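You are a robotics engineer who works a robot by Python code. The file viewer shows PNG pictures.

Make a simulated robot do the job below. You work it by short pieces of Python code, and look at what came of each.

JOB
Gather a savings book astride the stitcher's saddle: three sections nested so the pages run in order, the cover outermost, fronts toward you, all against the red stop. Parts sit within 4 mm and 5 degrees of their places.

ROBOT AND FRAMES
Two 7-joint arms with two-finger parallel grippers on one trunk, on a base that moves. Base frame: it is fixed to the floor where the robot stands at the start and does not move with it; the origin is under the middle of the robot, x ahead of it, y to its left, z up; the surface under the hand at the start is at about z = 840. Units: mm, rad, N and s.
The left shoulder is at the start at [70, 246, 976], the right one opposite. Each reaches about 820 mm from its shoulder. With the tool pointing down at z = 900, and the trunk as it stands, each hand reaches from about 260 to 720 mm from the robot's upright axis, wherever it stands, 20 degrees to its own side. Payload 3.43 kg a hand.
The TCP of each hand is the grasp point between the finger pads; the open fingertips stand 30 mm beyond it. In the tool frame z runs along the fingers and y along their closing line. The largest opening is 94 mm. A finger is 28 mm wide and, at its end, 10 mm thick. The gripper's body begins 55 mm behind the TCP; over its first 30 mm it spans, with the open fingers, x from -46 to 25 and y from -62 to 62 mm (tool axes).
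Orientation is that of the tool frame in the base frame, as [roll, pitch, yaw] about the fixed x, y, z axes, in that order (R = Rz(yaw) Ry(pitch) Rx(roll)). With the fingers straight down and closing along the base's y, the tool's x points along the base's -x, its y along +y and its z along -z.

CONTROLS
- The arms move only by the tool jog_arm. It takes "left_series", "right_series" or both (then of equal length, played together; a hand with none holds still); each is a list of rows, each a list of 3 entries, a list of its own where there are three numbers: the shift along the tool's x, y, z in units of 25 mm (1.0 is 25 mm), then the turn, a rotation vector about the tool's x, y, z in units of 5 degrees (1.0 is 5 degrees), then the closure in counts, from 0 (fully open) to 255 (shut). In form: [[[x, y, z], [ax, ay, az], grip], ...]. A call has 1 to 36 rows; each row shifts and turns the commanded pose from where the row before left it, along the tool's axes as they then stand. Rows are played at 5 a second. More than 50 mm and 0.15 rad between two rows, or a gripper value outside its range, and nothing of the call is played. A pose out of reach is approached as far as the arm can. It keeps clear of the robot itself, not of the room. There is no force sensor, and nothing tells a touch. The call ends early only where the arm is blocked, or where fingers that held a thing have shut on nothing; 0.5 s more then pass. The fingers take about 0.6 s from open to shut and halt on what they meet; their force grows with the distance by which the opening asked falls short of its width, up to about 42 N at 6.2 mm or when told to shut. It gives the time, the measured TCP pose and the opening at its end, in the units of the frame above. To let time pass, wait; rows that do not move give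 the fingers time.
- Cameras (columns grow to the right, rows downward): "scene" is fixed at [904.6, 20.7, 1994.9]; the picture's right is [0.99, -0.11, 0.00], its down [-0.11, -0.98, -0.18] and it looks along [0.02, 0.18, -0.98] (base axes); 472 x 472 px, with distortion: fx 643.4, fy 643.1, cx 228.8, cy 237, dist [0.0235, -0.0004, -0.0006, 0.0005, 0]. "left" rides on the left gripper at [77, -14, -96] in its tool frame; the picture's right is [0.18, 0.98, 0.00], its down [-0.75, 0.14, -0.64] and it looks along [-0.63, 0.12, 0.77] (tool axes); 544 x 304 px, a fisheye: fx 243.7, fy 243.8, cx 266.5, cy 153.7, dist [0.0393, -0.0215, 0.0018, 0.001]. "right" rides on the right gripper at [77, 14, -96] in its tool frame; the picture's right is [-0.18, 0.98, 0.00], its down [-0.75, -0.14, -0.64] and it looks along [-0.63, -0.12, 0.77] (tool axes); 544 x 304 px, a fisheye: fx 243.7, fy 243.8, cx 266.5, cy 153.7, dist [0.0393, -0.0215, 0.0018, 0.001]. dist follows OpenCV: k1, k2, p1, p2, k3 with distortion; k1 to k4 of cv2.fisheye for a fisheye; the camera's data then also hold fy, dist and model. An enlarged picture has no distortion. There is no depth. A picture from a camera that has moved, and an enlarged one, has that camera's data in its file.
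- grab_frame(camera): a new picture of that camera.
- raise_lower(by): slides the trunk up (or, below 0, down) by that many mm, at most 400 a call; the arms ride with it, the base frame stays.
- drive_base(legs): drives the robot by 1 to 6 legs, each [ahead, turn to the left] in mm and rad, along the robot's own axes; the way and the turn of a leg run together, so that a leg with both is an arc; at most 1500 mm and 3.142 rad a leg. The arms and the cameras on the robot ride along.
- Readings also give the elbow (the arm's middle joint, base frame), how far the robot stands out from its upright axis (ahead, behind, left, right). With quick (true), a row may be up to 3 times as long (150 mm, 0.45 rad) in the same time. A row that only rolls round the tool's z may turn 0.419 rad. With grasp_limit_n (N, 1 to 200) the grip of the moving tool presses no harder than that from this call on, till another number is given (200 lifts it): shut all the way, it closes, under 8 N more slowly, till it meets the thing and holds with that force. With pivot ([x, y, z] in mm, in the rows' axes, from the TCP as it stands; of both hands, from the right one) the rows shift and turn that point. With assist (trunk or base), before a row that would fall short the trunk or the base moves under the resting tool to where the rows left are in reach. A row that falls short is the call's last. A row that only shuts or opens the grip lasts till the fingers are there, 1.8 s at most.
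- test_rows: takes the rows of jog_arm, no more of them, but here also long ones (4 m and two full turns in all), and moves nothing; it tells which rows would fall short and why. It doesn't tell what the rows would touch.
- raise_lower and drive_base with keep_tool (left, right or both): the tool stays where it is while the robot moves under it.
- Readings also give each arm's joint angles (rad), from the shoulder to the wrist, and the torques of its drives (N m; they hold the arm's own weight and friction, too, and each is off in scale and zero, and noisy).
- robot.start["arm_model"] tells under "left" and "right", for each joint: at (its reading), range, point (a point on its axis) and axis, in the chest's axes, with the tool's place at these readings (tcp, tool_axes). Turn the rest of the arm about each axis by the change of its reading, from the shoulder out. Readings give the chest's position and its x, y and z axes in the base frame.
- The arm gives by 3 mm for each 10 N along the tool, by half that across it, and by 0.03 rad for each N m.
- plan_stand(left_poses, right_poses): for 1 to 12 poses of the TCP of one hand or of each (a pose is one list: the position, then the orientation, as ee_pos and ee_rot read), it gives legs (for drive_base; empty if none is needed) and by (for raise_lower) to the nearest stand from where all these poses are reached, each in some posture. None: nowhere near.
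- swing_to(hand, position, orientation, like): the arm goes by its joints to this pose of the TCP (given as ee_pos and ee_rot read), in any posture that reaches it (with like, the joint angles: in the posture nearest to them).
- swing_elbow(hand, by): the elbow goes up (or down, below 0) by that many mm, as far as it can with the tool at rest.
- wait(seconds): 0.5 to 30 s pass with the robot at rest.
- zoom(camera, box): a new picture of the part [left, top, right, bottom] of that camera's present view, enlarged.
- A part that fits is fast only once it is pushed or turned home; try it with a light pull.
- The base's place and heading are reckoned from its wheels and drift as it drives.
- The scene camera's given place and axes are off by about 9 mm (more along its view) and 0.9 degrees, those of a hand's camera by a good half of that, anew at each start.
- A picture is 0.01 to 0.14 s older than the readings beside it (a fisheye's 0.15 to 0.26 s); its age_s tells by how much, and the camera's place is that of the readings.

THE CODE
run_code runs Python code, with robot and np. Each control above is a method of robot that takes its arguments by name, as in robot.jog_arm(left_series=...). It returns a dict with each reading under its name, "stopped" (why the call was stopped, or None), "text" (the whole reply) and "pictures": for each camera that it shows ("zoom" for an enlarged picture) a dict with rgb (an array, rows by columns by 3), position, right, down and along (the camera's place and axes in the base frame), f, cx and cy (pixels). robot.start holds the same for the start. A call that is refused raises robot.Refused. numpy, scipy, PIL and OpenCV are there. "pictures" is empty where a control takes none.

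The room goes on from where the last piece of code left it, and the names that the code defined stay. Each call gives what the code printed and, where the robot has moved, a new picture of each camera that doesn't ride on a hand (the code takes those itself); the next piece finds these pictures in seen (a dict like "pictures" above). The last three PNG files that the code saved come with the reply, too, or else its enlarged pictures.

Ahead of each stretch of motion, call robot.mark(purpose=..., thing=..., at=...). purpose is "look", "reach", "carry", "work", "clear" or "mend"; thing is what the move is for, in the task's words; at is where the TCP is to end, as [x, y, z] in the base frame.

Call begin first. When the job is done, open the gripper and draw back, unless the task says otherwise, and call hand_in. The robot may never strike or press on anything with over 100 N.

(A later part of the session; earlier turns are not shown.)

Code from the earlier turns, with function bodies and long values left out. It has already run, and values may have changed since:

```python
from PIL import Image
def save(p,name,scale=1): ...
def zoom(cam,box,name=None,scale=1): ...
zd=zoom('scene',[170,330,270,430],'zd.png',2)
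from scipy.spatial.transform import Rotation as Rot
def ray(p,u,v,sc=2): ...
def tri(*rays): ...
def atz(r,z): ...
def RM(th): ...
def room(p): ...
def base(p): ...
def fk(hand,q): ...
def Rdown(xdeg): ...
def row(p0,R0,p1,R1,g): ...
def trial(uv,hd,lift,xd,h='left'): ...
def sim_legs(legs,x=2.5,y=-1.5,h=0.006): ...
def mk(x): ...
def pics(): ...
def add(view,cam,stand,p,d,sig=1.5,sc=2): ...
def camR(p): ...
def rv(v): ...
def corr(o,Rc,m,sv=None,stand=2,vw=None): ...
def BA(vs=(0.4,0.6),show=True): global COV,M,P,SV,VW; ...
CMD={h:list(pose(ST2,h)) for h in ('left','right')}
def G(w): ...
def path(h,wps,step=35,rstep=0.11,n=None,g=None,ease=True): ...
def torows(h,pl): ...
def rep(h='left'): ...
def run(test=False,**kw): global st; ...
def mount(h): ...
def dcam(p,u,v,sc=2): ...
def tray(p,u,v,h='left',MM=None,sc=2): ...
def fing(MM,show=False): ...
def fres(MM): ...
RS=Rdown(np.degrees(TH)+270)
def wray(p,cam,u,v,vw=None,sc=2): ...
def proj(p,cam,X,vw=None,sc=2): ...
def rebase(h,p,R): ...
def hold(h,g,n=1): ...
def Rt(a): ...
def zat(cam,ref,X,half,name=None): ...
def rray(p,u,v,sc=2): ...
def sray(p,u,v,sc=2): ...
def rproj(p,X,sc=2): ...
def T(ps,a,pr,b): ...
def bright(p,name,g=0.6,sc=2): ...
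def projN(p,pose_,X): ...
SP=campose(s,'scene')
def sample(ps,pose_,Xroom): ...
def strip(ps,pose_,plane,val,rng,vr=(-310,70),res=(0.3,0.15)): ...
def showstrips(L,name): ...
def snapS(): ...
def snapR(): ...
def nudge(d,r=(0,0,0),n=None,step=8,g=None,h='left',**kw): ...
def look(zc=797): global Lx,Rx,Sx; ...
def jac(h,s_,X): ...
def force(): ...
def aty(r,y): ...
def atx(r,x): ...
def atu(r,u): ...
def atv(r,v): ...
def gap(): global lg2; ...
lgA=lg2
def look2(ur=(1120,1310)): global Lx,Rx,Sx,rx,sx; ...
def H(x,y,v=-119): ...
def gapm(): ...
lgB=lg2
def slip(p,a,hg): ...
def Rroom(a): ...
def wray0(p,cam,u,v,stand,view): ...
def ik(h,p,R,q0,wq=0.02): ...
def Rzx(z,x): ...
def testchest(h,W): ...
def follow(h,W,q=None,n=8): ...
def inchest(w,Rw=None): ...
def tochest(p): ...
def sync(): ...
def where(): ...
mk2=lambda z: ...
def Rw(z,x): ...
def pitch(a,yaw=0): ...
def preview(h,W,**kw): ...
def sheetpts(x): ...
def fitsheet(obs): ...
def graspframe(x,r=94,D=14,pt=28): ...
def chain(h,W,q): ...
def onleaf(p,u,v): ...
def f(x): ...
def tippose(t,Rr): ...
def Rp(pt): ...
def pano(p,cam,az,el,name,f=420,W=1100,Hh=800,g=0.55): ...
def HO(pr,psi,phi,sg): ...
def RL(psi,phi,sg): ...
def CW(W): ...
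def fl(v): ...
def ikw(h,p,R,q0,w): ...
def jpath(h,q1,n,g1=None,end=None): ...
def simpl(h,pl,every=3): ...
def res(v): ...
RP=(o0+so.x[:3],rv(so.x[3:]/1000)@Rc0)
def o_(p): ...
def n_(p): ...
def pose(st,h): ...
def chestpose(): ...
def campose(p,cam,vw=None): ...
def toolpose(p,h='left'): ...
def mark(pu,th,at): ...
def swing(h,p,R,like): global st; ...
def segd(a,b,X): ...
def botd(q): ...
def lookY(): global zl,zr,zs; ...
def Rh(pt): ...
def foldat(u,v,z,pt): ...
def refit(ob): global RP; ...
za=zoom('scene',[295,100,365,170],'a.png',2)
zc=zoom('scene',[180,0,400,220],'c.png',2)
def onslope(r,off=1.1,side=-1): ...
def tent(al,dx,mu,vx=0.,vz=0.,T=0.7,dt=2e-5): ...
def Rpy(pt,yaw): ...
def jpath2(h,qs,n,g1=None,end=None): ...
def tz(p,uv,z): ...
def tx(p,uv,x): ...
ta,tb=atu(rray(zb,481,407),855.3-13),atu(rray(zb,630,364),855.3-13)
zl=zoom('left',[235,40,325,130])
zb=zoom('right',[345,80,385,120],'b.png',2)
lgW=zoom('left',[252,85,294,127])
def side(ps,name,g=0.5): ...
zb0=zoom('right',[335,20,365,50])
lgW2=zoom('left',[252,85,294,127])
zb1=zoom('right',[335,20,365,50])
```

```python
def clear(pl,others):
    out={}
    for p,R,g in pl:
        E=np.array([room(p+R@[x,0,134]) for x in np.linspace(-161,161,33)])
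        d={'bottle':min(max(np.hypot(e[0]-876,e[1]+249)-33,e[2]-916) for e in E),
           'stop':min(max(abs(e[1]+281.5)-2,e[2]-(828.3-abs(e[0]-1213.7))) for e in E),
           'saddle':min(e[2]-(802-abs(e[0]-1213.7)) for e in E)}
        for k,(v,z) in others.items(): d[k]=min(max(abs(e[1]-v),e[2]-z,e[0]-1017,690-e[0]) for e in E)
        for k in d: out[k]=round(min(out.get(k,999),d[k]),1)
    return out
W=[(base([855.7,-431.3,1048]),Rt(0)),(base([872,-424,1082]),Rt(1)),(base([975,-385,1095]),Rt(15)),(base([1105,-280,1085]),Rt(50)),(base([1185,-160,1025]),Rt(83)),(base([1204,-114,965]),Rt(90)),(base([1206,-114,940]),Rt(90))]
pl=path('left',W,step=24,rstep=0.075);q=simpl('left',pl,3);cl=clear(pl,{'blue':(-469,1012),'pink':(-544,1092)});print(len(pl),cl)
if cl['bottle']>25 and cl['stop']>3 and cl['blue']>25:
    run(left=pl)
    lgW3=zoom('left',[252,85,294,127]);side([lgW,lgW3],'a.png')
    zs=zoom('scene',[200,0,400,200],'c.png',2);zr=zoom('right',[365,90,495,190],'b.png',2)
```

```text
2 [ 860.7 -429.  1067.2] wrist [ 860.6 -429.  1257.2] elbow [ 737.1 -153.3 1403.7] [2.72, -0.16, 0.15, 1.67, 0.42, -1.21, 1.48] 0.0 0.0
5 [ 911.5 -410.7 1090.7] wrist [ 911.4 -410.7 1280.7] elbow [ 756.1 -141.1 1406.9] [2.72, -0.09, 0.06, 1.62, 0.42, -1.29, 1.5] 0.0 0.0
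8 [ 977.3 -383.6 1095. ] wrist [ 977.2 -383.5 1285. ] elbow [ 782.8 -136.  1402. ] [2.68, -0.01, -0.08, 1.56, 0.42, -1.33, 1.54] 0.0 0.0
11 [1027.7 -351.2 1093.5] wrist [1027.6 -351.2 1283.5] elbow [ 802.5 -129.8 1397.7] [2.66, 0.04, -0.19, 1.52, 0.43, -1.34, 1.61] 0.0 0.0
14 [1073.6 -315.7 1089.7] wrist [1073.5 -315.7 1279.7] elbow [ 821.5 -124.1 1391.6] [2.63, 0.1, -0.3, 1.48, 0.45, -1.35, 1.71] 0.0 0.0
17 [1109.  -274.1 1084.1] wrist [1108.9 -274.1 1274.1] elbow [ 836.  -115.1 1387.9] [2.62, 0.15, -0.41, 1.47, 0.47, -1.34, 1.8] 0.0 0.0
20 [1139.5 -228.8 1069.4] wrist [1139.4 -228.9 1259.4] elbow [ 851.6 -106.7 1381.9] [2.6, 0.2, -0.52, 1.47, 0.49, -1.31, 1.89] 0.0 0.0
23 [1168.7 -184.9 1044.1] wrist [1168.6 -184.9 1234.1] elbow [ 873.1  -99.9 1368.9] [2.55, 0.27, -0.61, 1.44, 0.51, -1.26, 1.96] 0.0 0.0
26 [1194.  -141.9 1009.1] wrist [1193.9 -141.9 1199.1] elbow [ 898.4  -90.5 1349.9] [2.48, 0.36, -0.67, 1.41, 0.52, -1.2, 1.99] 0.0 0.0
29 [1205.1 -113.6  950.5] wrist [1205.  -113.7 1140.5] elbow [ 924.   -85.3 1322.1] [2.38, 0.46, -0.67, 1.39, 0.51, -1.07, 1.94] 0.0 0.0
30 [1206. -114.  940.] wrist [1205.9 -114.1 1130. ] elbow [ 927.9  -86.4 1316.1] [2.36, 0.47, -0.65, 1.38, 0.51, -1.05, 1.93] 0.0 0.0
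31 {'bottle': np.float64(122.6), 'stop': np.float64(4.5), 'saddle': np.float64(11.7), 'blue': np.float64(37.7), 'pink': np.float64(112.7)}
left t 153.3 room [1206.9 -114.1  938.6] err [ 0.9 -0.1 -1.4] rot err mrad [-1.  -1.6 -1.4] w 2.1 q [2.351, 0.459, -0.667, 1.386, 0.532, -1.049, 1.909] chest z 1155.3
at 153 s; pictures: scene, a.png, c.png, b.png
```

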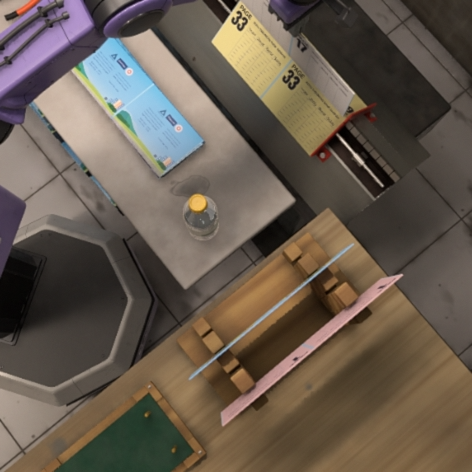

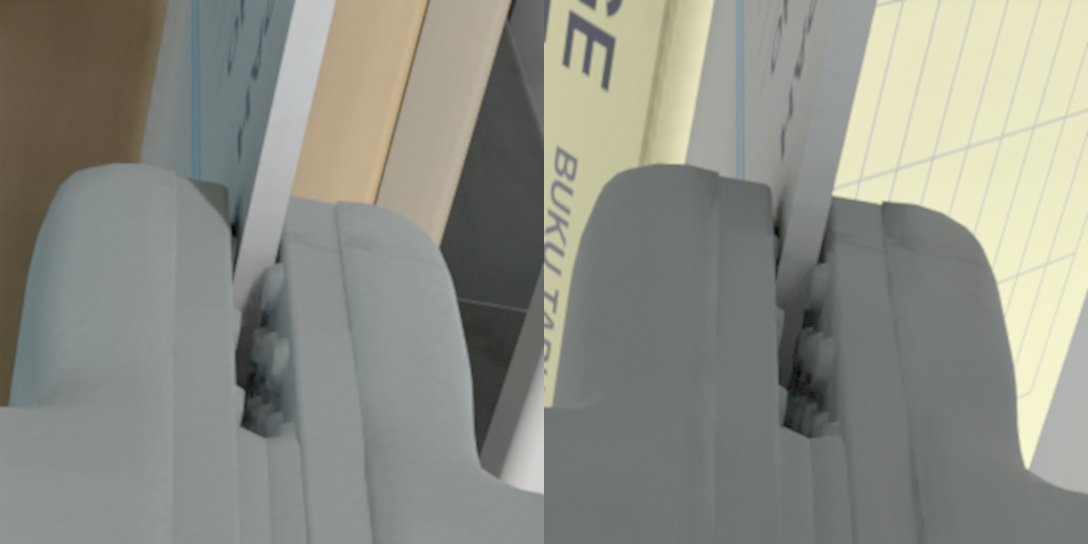

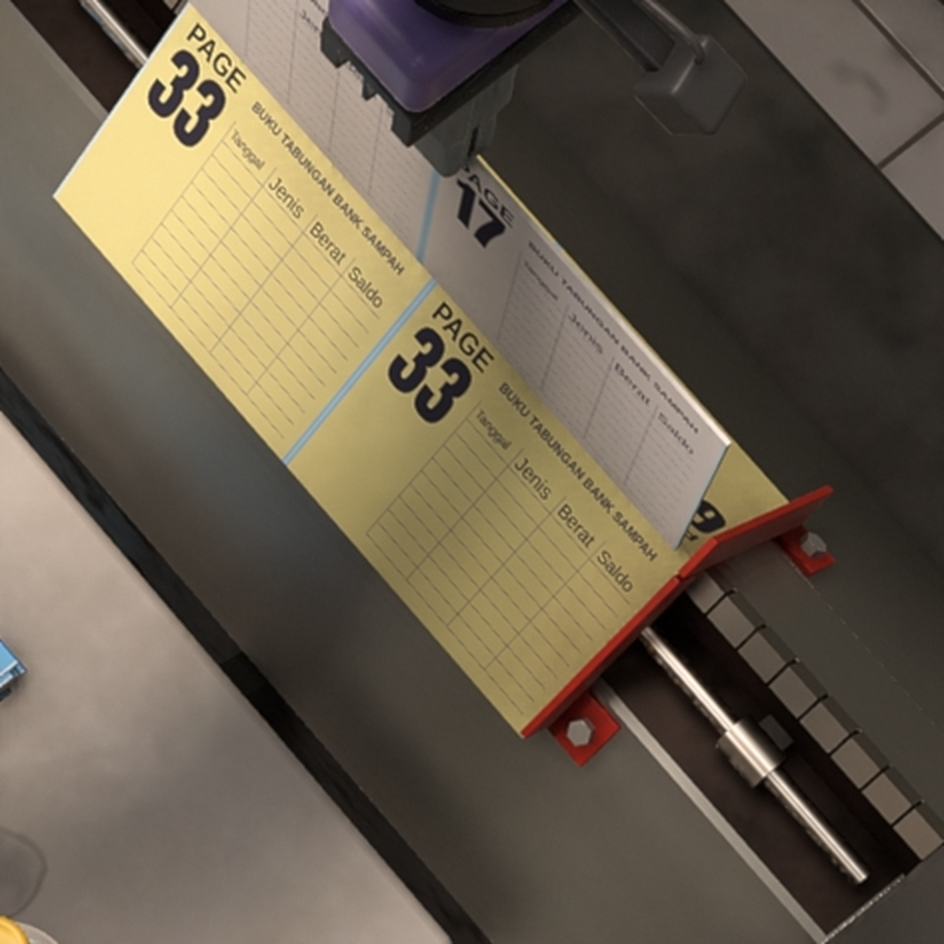

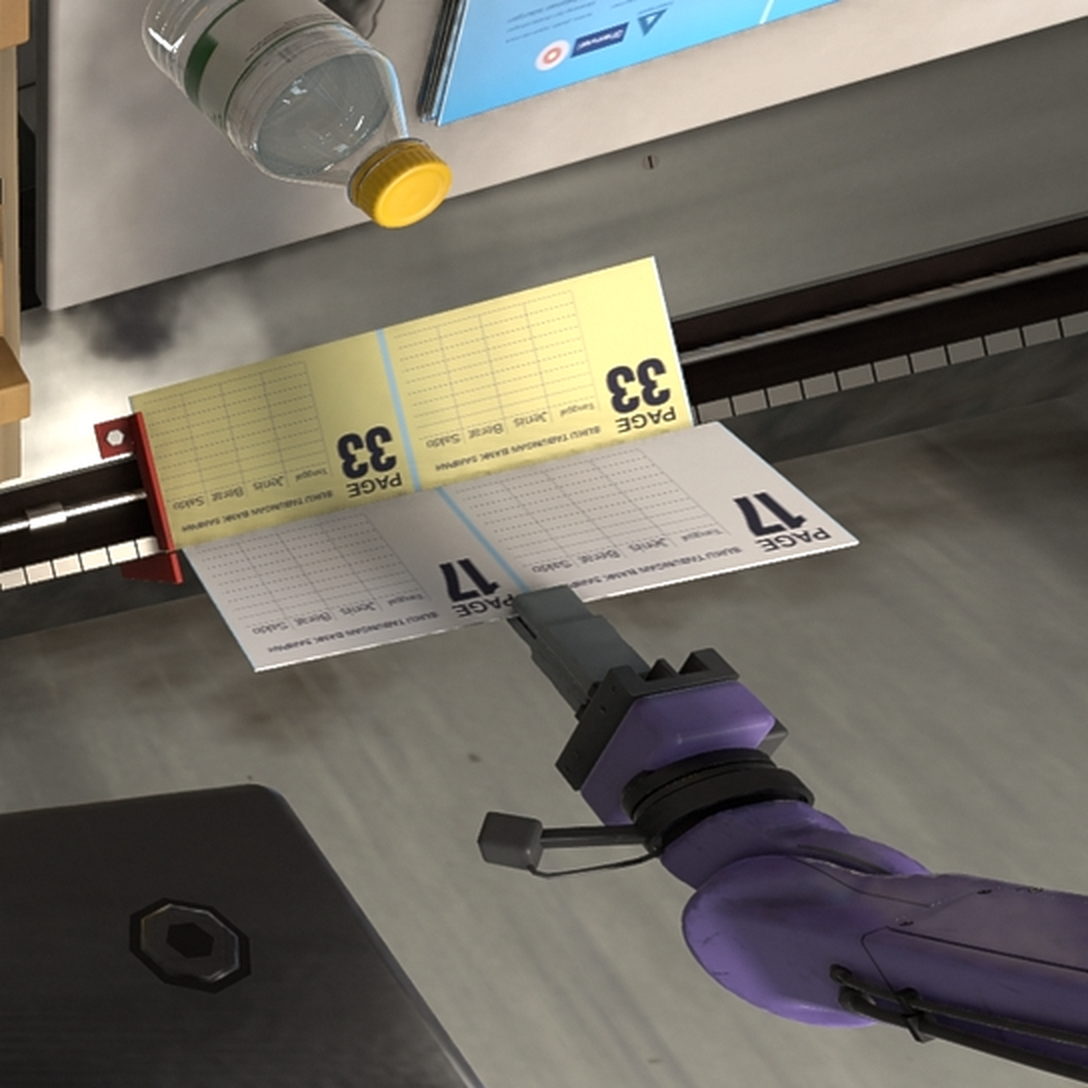

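```python
def snapR(): return [zoom('right',b) for b in ([375,125,415,165],[400,120,440,160],[428,115,468,155])]
def look(zc=797,rng=(1195,1235)):
    global Sx,Rx,Lx
    Sx=snapS();Rx=snapR();Lx=zoom('left',[225,0,325,115])
    print('cmd',room(CMD['left'][0]),'cam-based tcp',room(toolpose(Lx)[0]),'rot',room(Rot.from_matrix(toolpose(Lx)[1]@RS.T).as_rotvec()*1000))
    L=[strip(Sx,SP,'z',zc,rng),strip(Rx,RP,'z',zc,rng),strip([Lx],campose(Lx,'left'),'z',zc,rng)]
    showstrips(L,'st.png');return L
L=look();side([Rx[0],Rx[2]],'b.png',0.9);side([Sx[0],Sx[2]],'a.png',0.9)
```

```text
cmd [1206. -114.  940.] cam-based tcp [1206.5 -112.3  938.3] rot [-0.2 -3.2  0.5]
at 153 s; pictures: st.png, b.png, a.png
```

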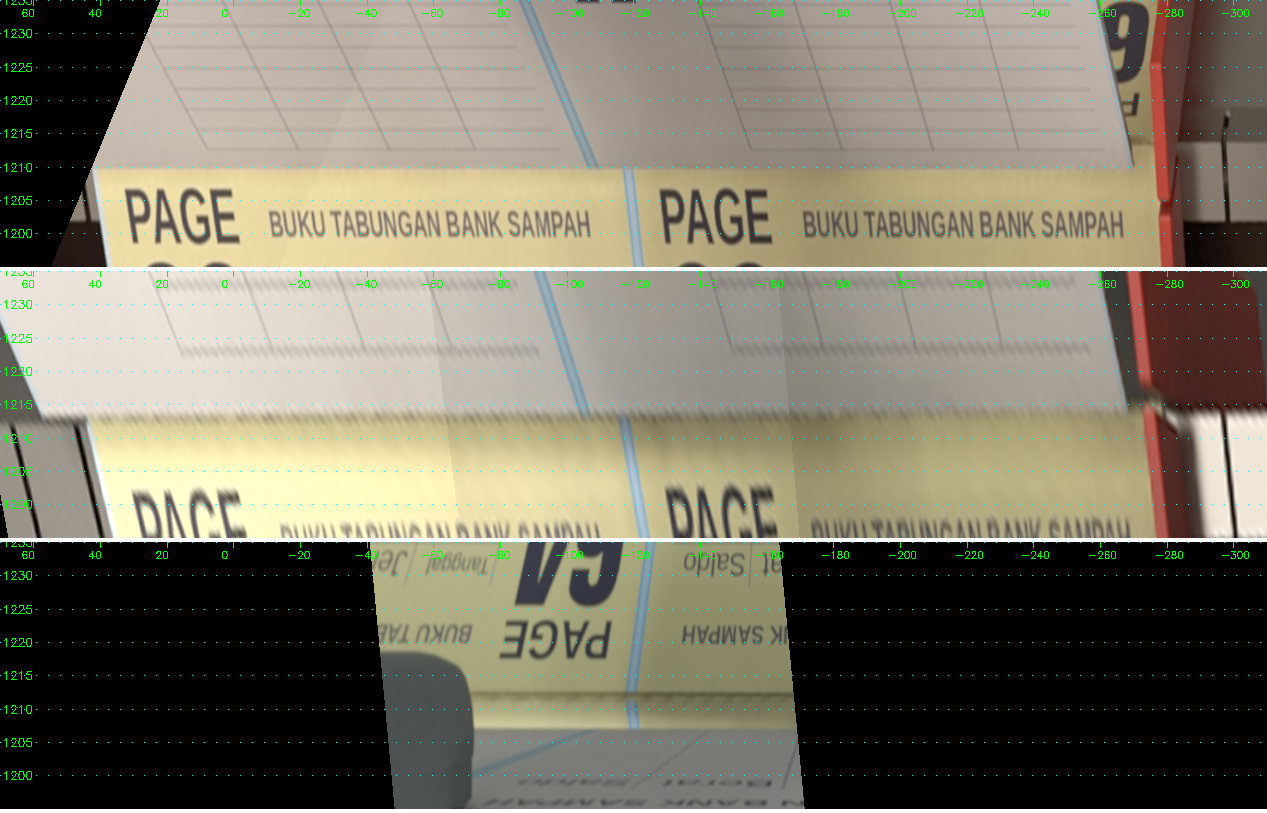

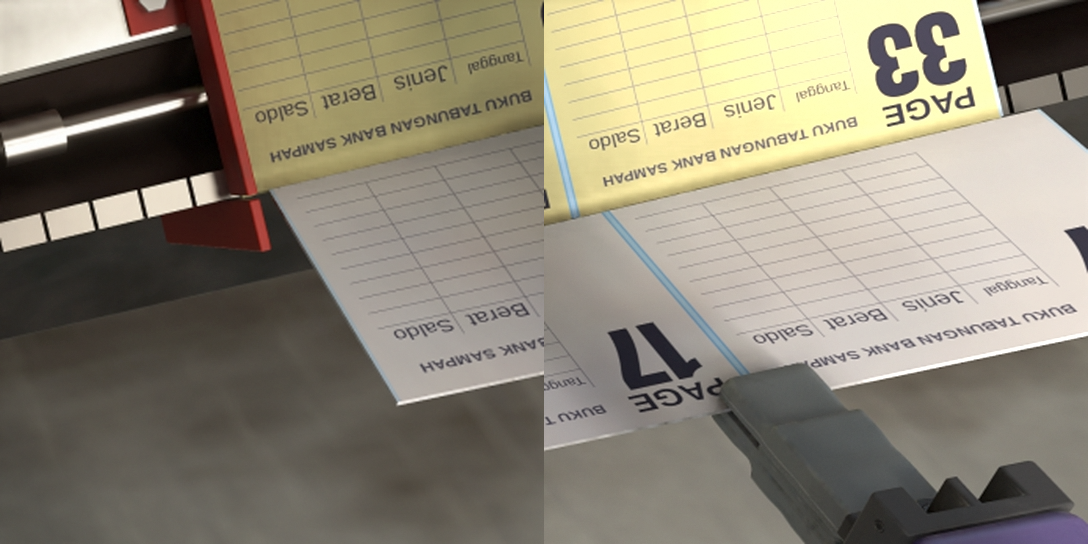

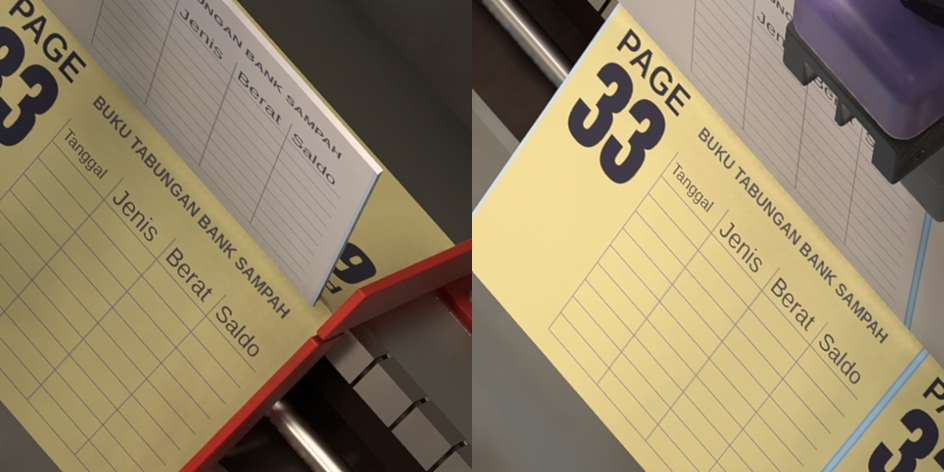

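```python
RS2=rv(base([-2,0,0])/1000)@RS
mark('work','white section: catch the front leaf on the ridge to open it',base([1226,-119,932]))
run(left=path('left',[(base([1206,-118,932.6]),RS2),(base([1211,-119,932.2]),RS2),(base([1226,-119,932.2]),RS2)],step=5))
L=look();gap();side([Rx[0],Rx[2]],'b.png',0.9);sx=zoom('scene',[322,88,372,138]);bright(sx,'a.png',0.8)
Image.open('st.png').save('st.png')
```

```text
left t 155.0 room [1226.3 -118.2  930.7] err [ 0.3  0.8 -1.5] rot err mrad [4.  2.6 0.6] w 2.2 q [2.274, 0.503, -0.632, 1.262, 0.548, -1.103, 1.943] chest z 1155.3
cmd [1226.  -119.   932.2] cam-based tcp [1224.8 -118.7  930.4] rot [-0.4  2.9 -0.2]
at 155 s; pictures: scene, b.png, a.png, st.png
```

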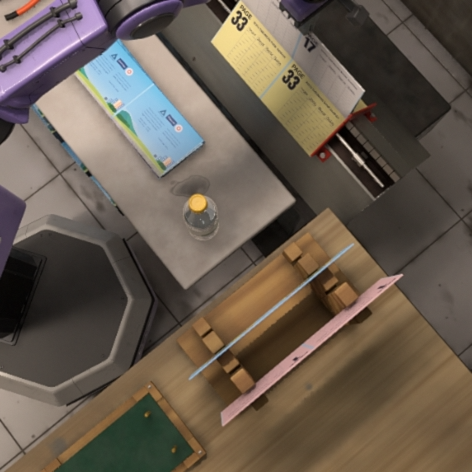

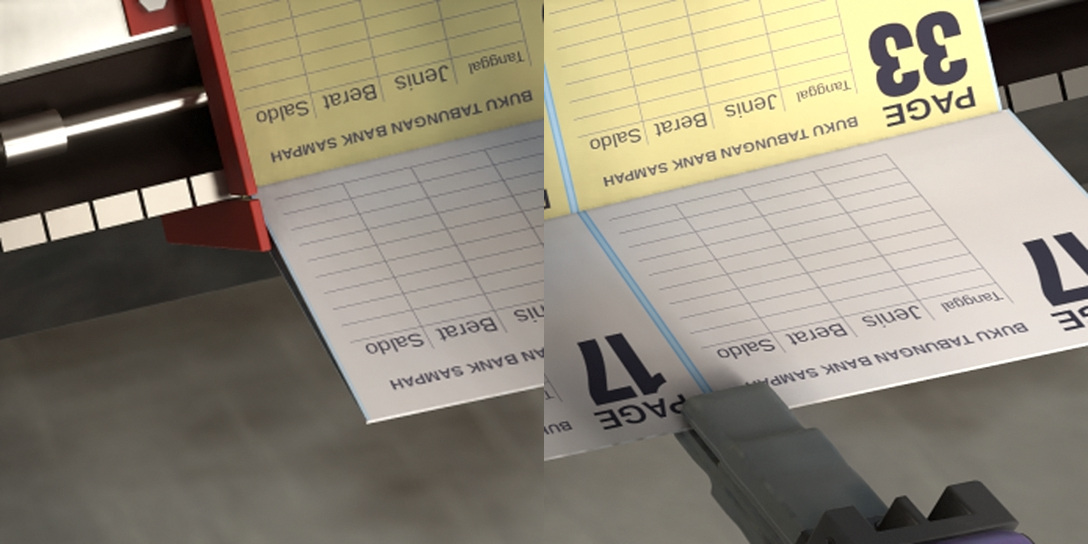

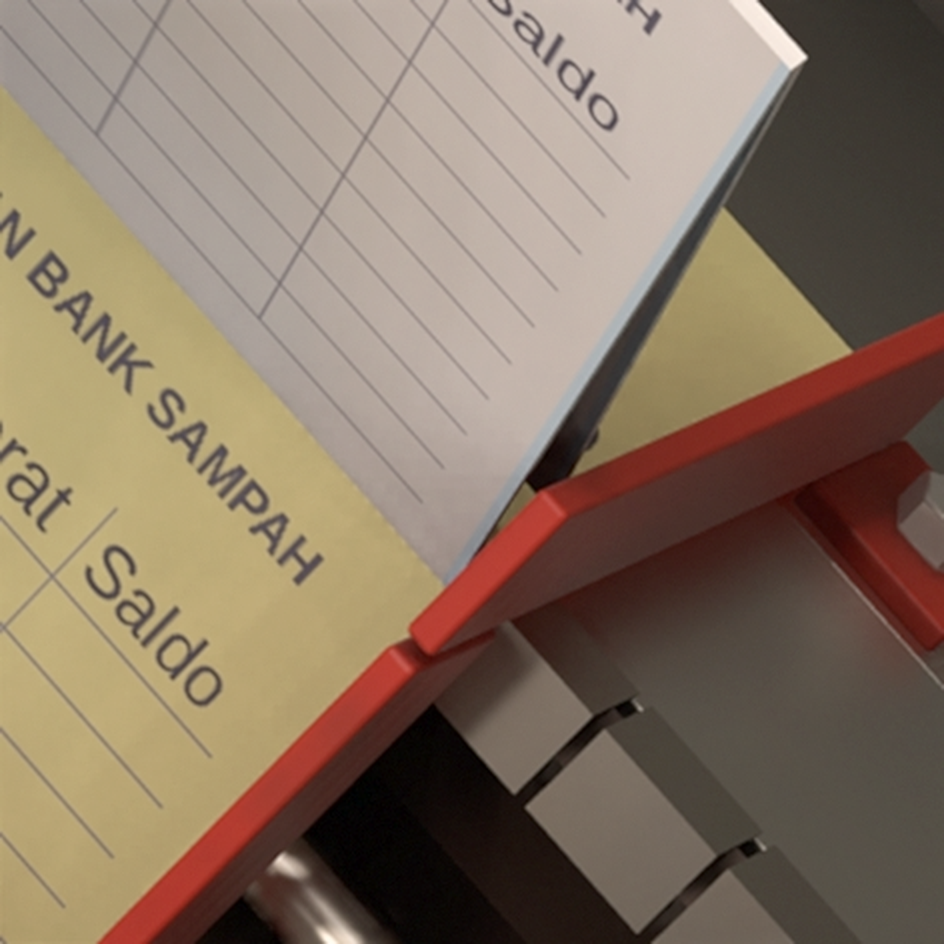

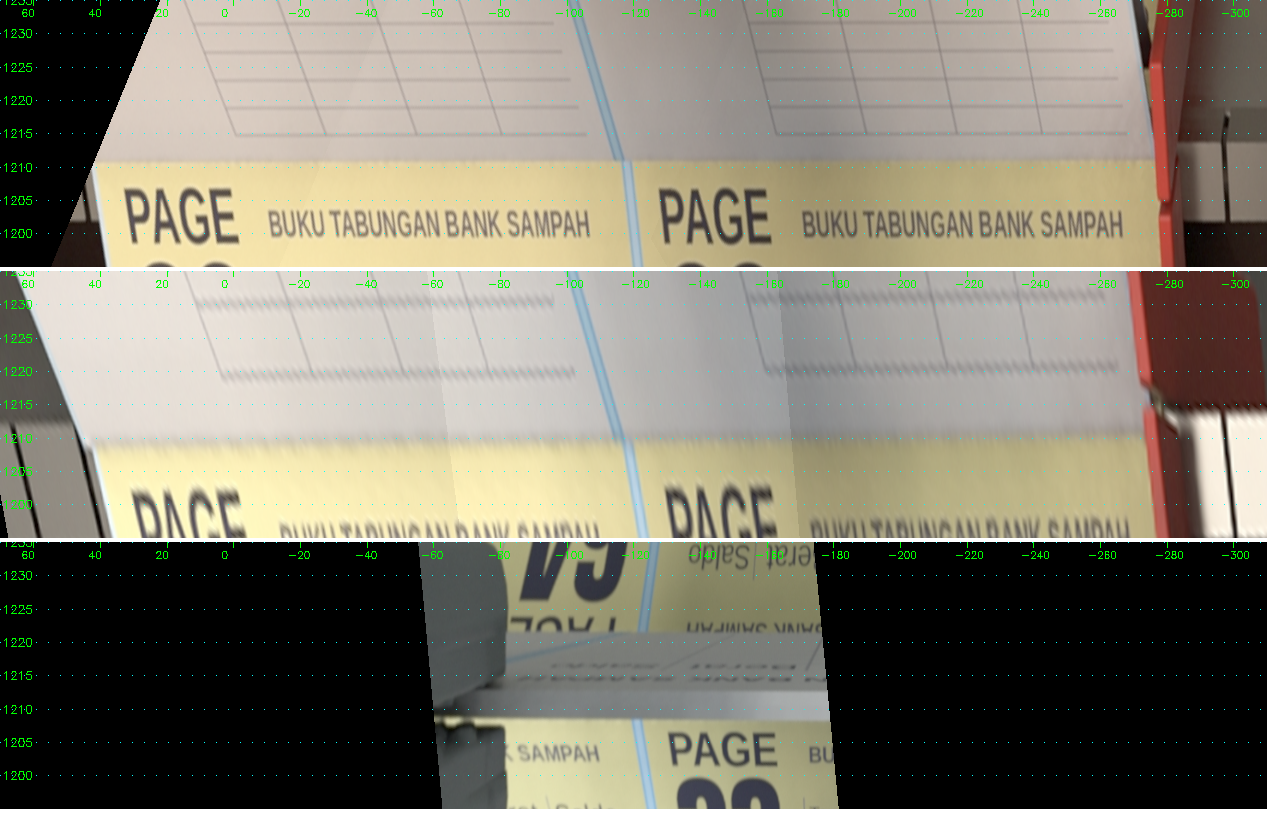

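```python
X,e=tri(sray(sx,798,64),rray(Rx[0],367,422,1));print('fold end',room(X),e)
du=float(np.clip(room(X)[0]-1226,-1.5,1.5))
mark('carry','white section (pages 17-80) onto the saddle',base([1213.7-du,-121.7,900]))
run(left=path('left',[(base([1223.5,-119.5,926.5]),RS2),(base([1216.5-du,-120.8,918]),RS2),(base([1214-du,-121.5,909]),RS2),(base([1214-du,-121.7,900]),RS2)],step=4.5))
def look3():
    global sx,Rx,lg3,sm
    sx=zoom('scene',[305,85,375,155]);sm=zoom('scene',[215,0,325,110]);Rx=snapR();lg3=zoom('left',[252,85,294,127])
    side([sx,sm],'a.png',0.9);side([Rx[0],Rx[2]],'b.png',0.9);side([lg3,zoom('left',[195,0,355,160])],'c.png',0.6)
look3()
```

```text
fold end [1228.5 -276.   908.5] [0.6 0.6]
left t 157.6 room [1212.1 -121.2  900. ] err [-0.4  0.5  0. ] rot err mrad [ 1.  -3.6 -1.4] w 4.2 q [2.239, 0.499, -0.607, 1.323, 0.539, -0.998, 1.899] chest z 1155.3
at 158 s; pictures: scene, a.png, b.png, c.png
```

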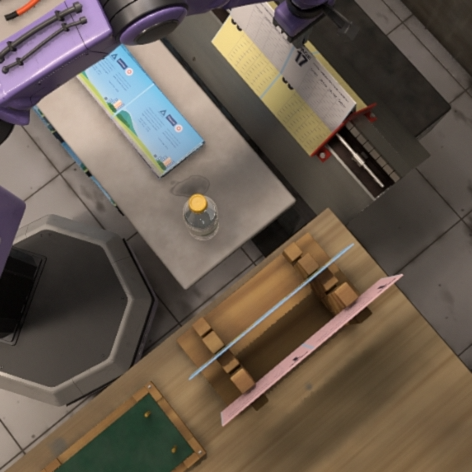

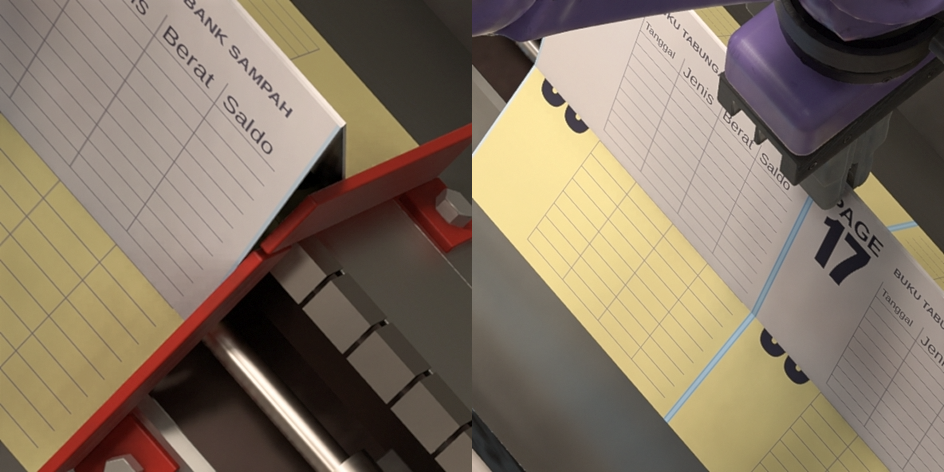

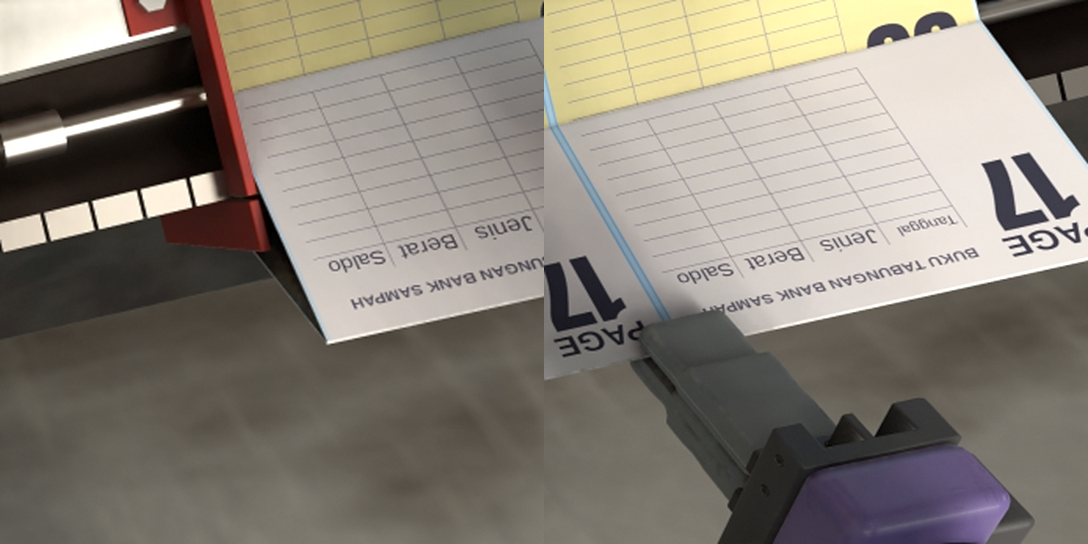

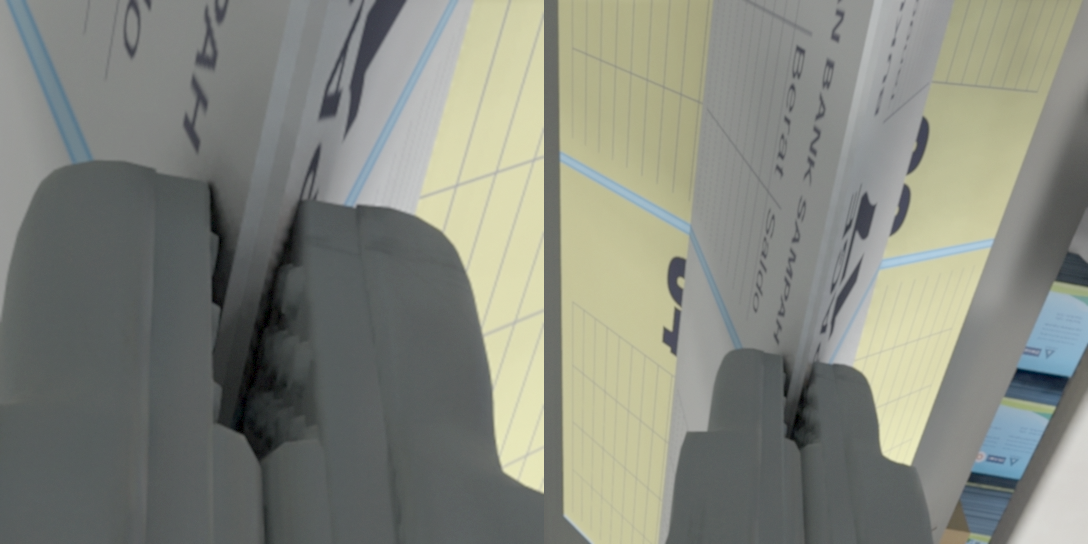

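```python
X,e=tri(sray(sx,344,125,1),rray(Rx[0],328,343,1));print('fold end',room(X),e,'front foot',onslope(sray(sm,754-472,316,1),1.5))
assert abs(room(X)[0]-1213.7)<3
mark('clear','white section',CMD['left'][0])
run(left=hold('left',G(18),1))
st=robot.wait(seconds=0.5)
def look4():
    global za,zb,zc,zd
    za=zoom('scene',[295,100,365,170]);zc=zoom('scene',[205,0,275,70]);zb=zoom('right',[372,112,418,158]);zd=zoom('right',[420,105,466,151])
    side([za,zc],'a.png',0.9);side([zb,zd],'b.png',0.9)
look4();zl=zoom('left',[150,0,400,150]);bright(zl,'c.png',0.7)
```

```text
fold end [1214.5 -279.   878.7] [0.4 0.4] front foot [1183.2 -118.9  768.6]
left t 158.2 room [1213.6 -121.8  899.2] err [ 1.1 -0.1 -0.8] rot err mrad [ 1.  -1.6 -1.4] w 18.5 q [2.238, 0.499, -0.606, 1.323, 0.539, -0.995, 1.897] chest z 1155.2
at 159 s; pictures: scene, a.png, b.png, c.png
```

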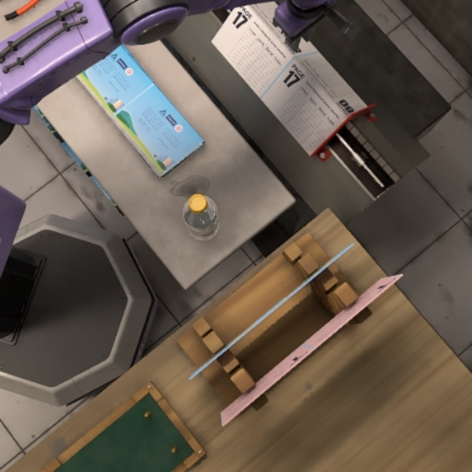

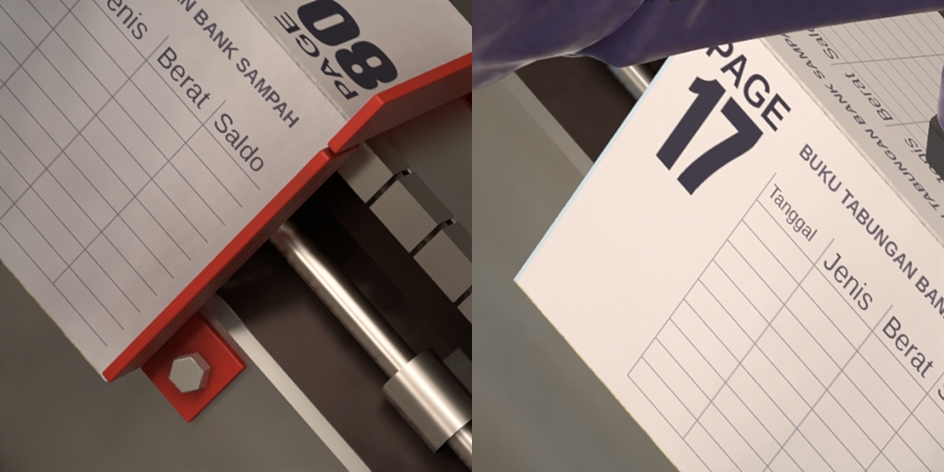

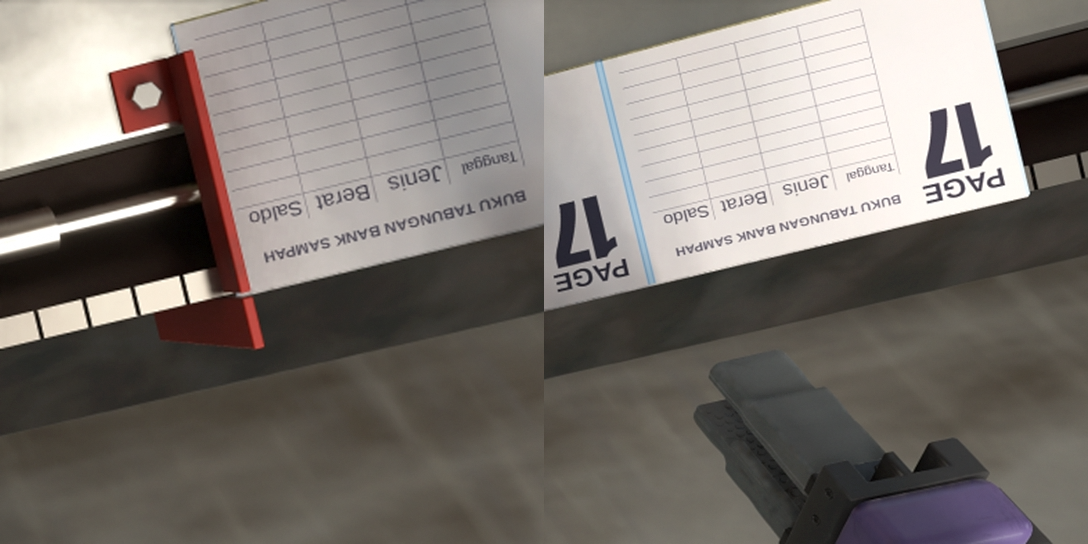

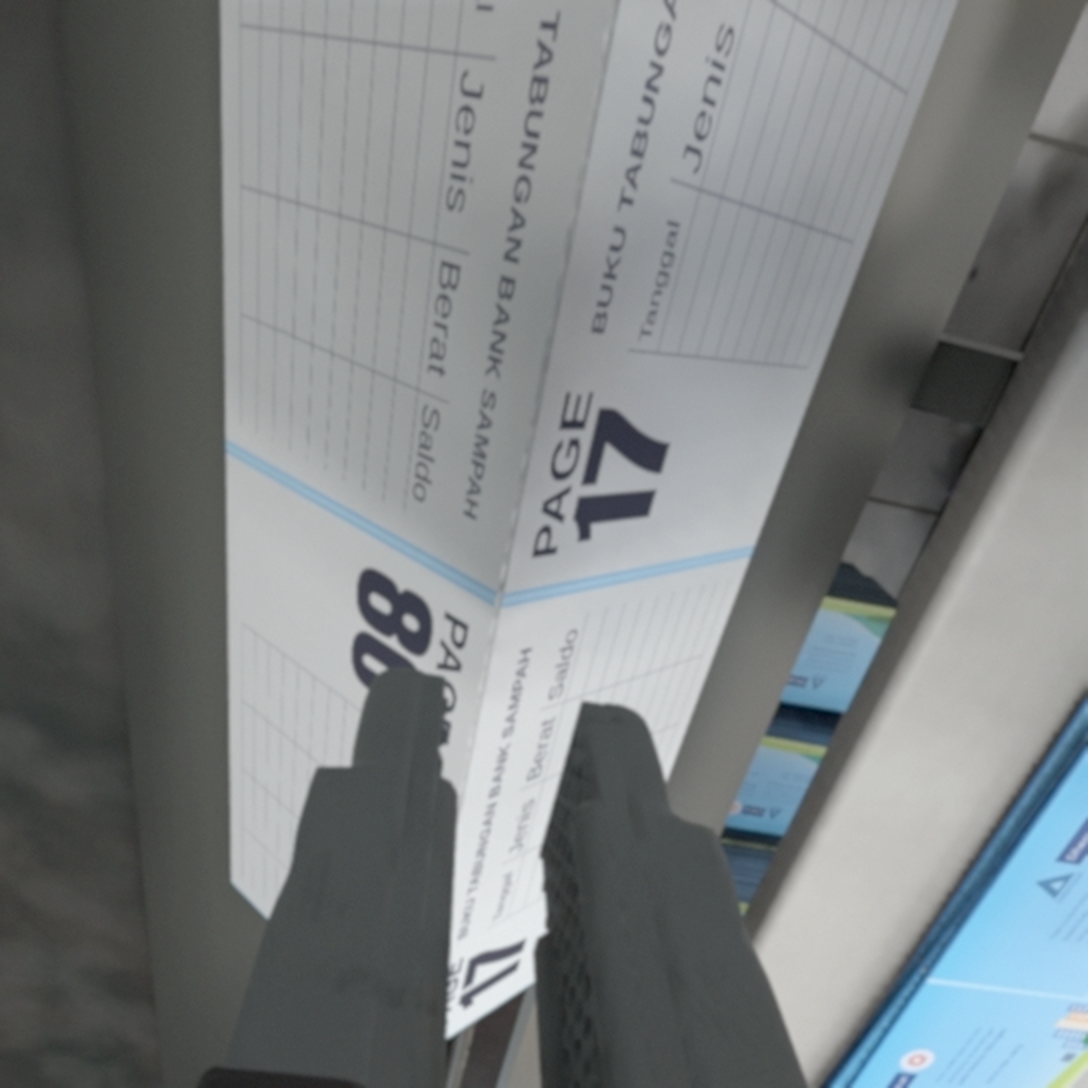

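```python
print('white corners',onslope(rray(zb,173,25,1),2.2),onslope(sray(zc,514-472,279,1),2.2))
WS=(za,zb,zc,zd)
W=[(base([1175,-195,1030]),Rt(76)),(base([1060,-385,1135]),Rt(32)),(base([915,-512,1160]),Rt(4)),(base([855.7,-540,1150]),Rt(0))]
pl=path('left',W,step=38,rstep=0.115,g=G(24));q=simpl('left',pl,3)
mark('reach','pink section (pages 1-96) in the rack',base([855.7,-540,1111.8]))
run(left=pl)
zl=zoom('left',[195,0,355,230]);bright(zl,'l.png',0.7,2)
zb=zoom('right',[285,70,365,180],'b.png',2)
```

```text
white corners [1132.3 -278.6  718.7] [1133.    42.1  719.4]
2 [1194.3 -159.3  981.7] wrist [1194.2 -159.3 1171.7] elbow [ 906.4 -103.2 1335.3] [2.41, 0.36, -0.62, 1.39, 0.53, -1.14, 1.93] 0.0 0.0
5 [1161.5 -219.  1051.6] wrist [1161.4 -219.  1241.6] elbow [ 868.5 -112.8 1366.8] [2.52, 0.23, -0.55, 1.4, 0.52, -1.3, 1.93] 0.0 0.0
8 [1115.1 -298.3 1102.1] wrist [1115.  -298.3 1292.1] elbow [ 839.2 -127.9 1379.6] [2.56, 0.13, -0.4, 1.34, 0.53, -1.44, 1.86] 0.0 0.0
11 [1061.4 -382.9 1134.5] wrist [1061.3 -382.9 1324.5] elbow [ 821.5 -153.4 1374.8] [2.53, 0.05, -0.22, 1.2, 0.56, -1.59, 1.79] 0.0 0.0
14 [ 989.4 -457.8 1153. ] wrist [ 989.3 -457.8 1343. ] elbow [ 798.7 -182.3 1364.8] [2.48, -0.06, -0.06, 1.06, 0.6, -1.7, 1.74] 0.0 0.0
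17 [ 902.5 -519.6 1159.3] wrist [ 902.5 -519.5 1349.3] elbow [ 768.4 -211.7 1349.7] [2.42, -0.19, 0.07, 0.93, 0.65, -1.79, 1.76] 0.0 0.0
19 [ 855.7 -540.  1150. ] wrist [ 855.6 -539.9 1340. ] elbow [ 748.  -221.9 1344.7] [2.42, -0.26, 0.11, 0.92, 0.67, -1.77, 1.78] 0.0 0.0
left t 163.4 room [ 855.4 -541.3 1149.5] err [-0.3 -1.3 -0.5] rot err mrad [-0.6 -6.  -3.6] w 24.6 q [2.416, -0.232, 0.169, 0.92, 0.6, -1.766, 1.806] chest z 1155.1
at 163 s; pictures: scene, l.png, b.png
```

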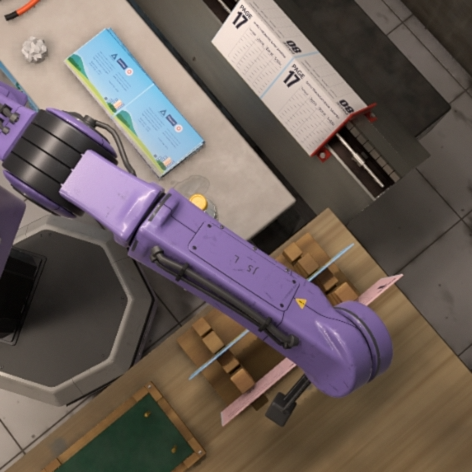

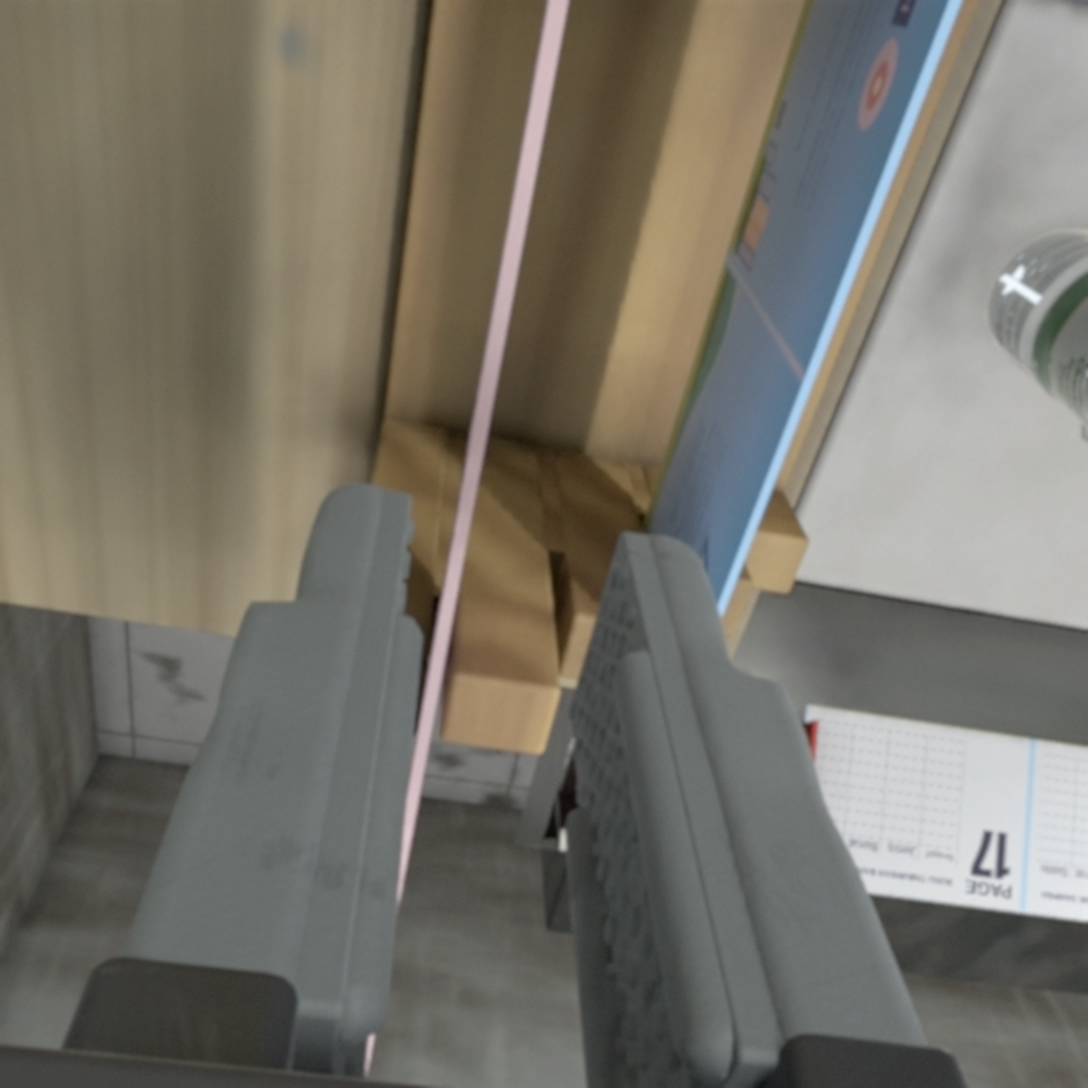

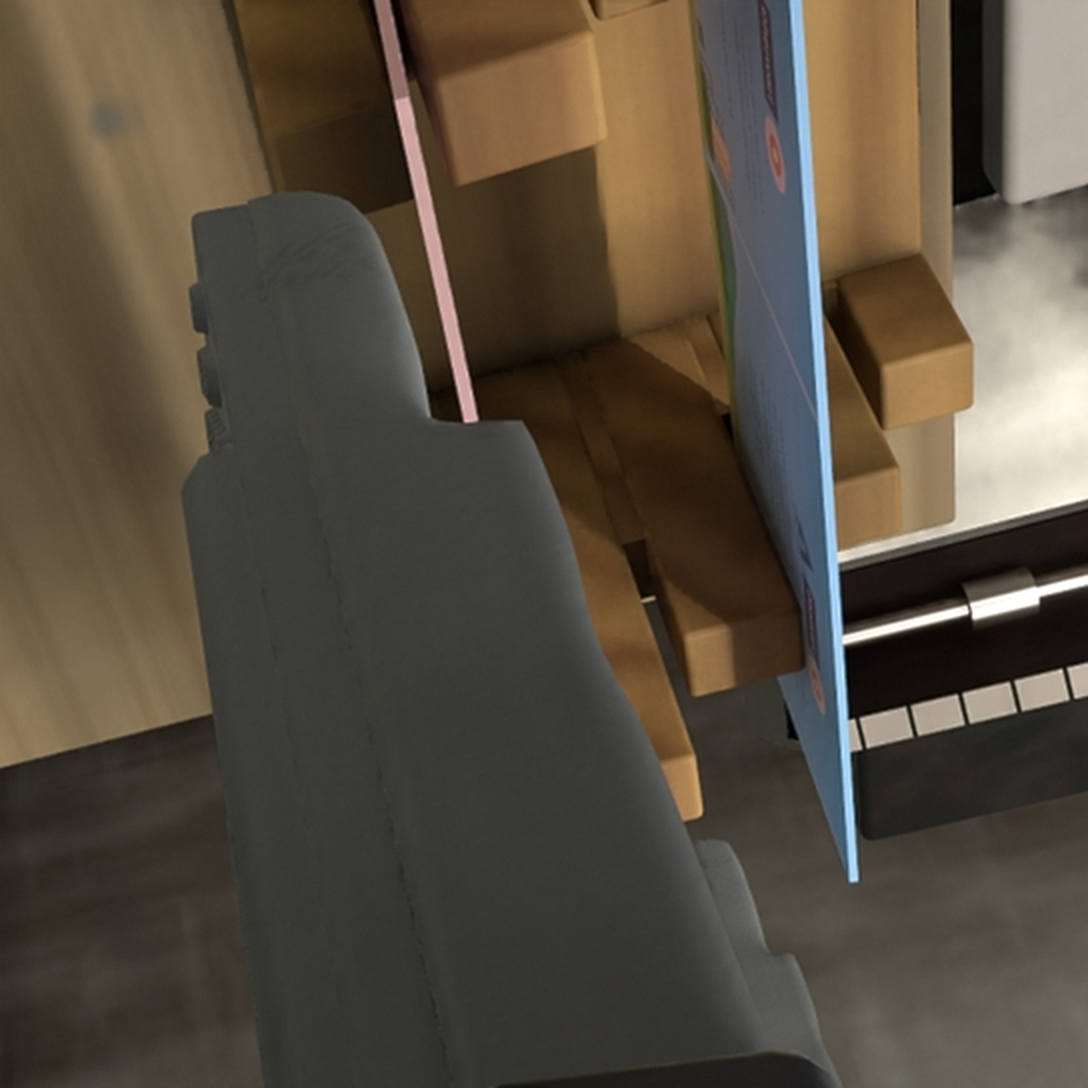

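```python
pk=np.array([tz(zl,uv,58.2) for uv in [(557,5),(478,450),(412,810),(369,1060)]]);print('pink',pk)
print('blue',[tz(zl,uv,138.1) for uv in [(955,5),(724,605),(807,383)]])
assert np.all(np.abs(pk[:2,1]+4.5)<2.5)
zlA=zl
run(left=path('left',[(base([855.7,-539.3,1111.3]),Rt(0))],step=14,g=G(20)))
zl=zoom('left',[235,40,325,130]);bright(zl,'l.png',0.7,2);zlB=zoom('left',[195,0,355,230]);bright(zlB,'a.png',0.7,2)
```

```text
pink [[  62.3   -4.3   58.2]
 [   7.3   -4.    58.2]
 [ -68.2   -4.    58.2]
 [-155.6   -3.4   58.2]]
blue [array([ 73.2,  72.1, 138.1]), array([-55.1,  71.9, 138.1]), array([  3.6,  71.4, 138.1])]
left t 164.7 room [ 856.6 -539.7 1110.9] err [ 0.9 -0.4 -0.4] rot err mrad [-2.6 -4.  -3.6] w 21.7 q [2.4, -0.211, 0.209, 1.018, 0.492, -1.621, 1.763] chest z 1155.1
at 165 s; pictures: scene, l.png, a.png
```

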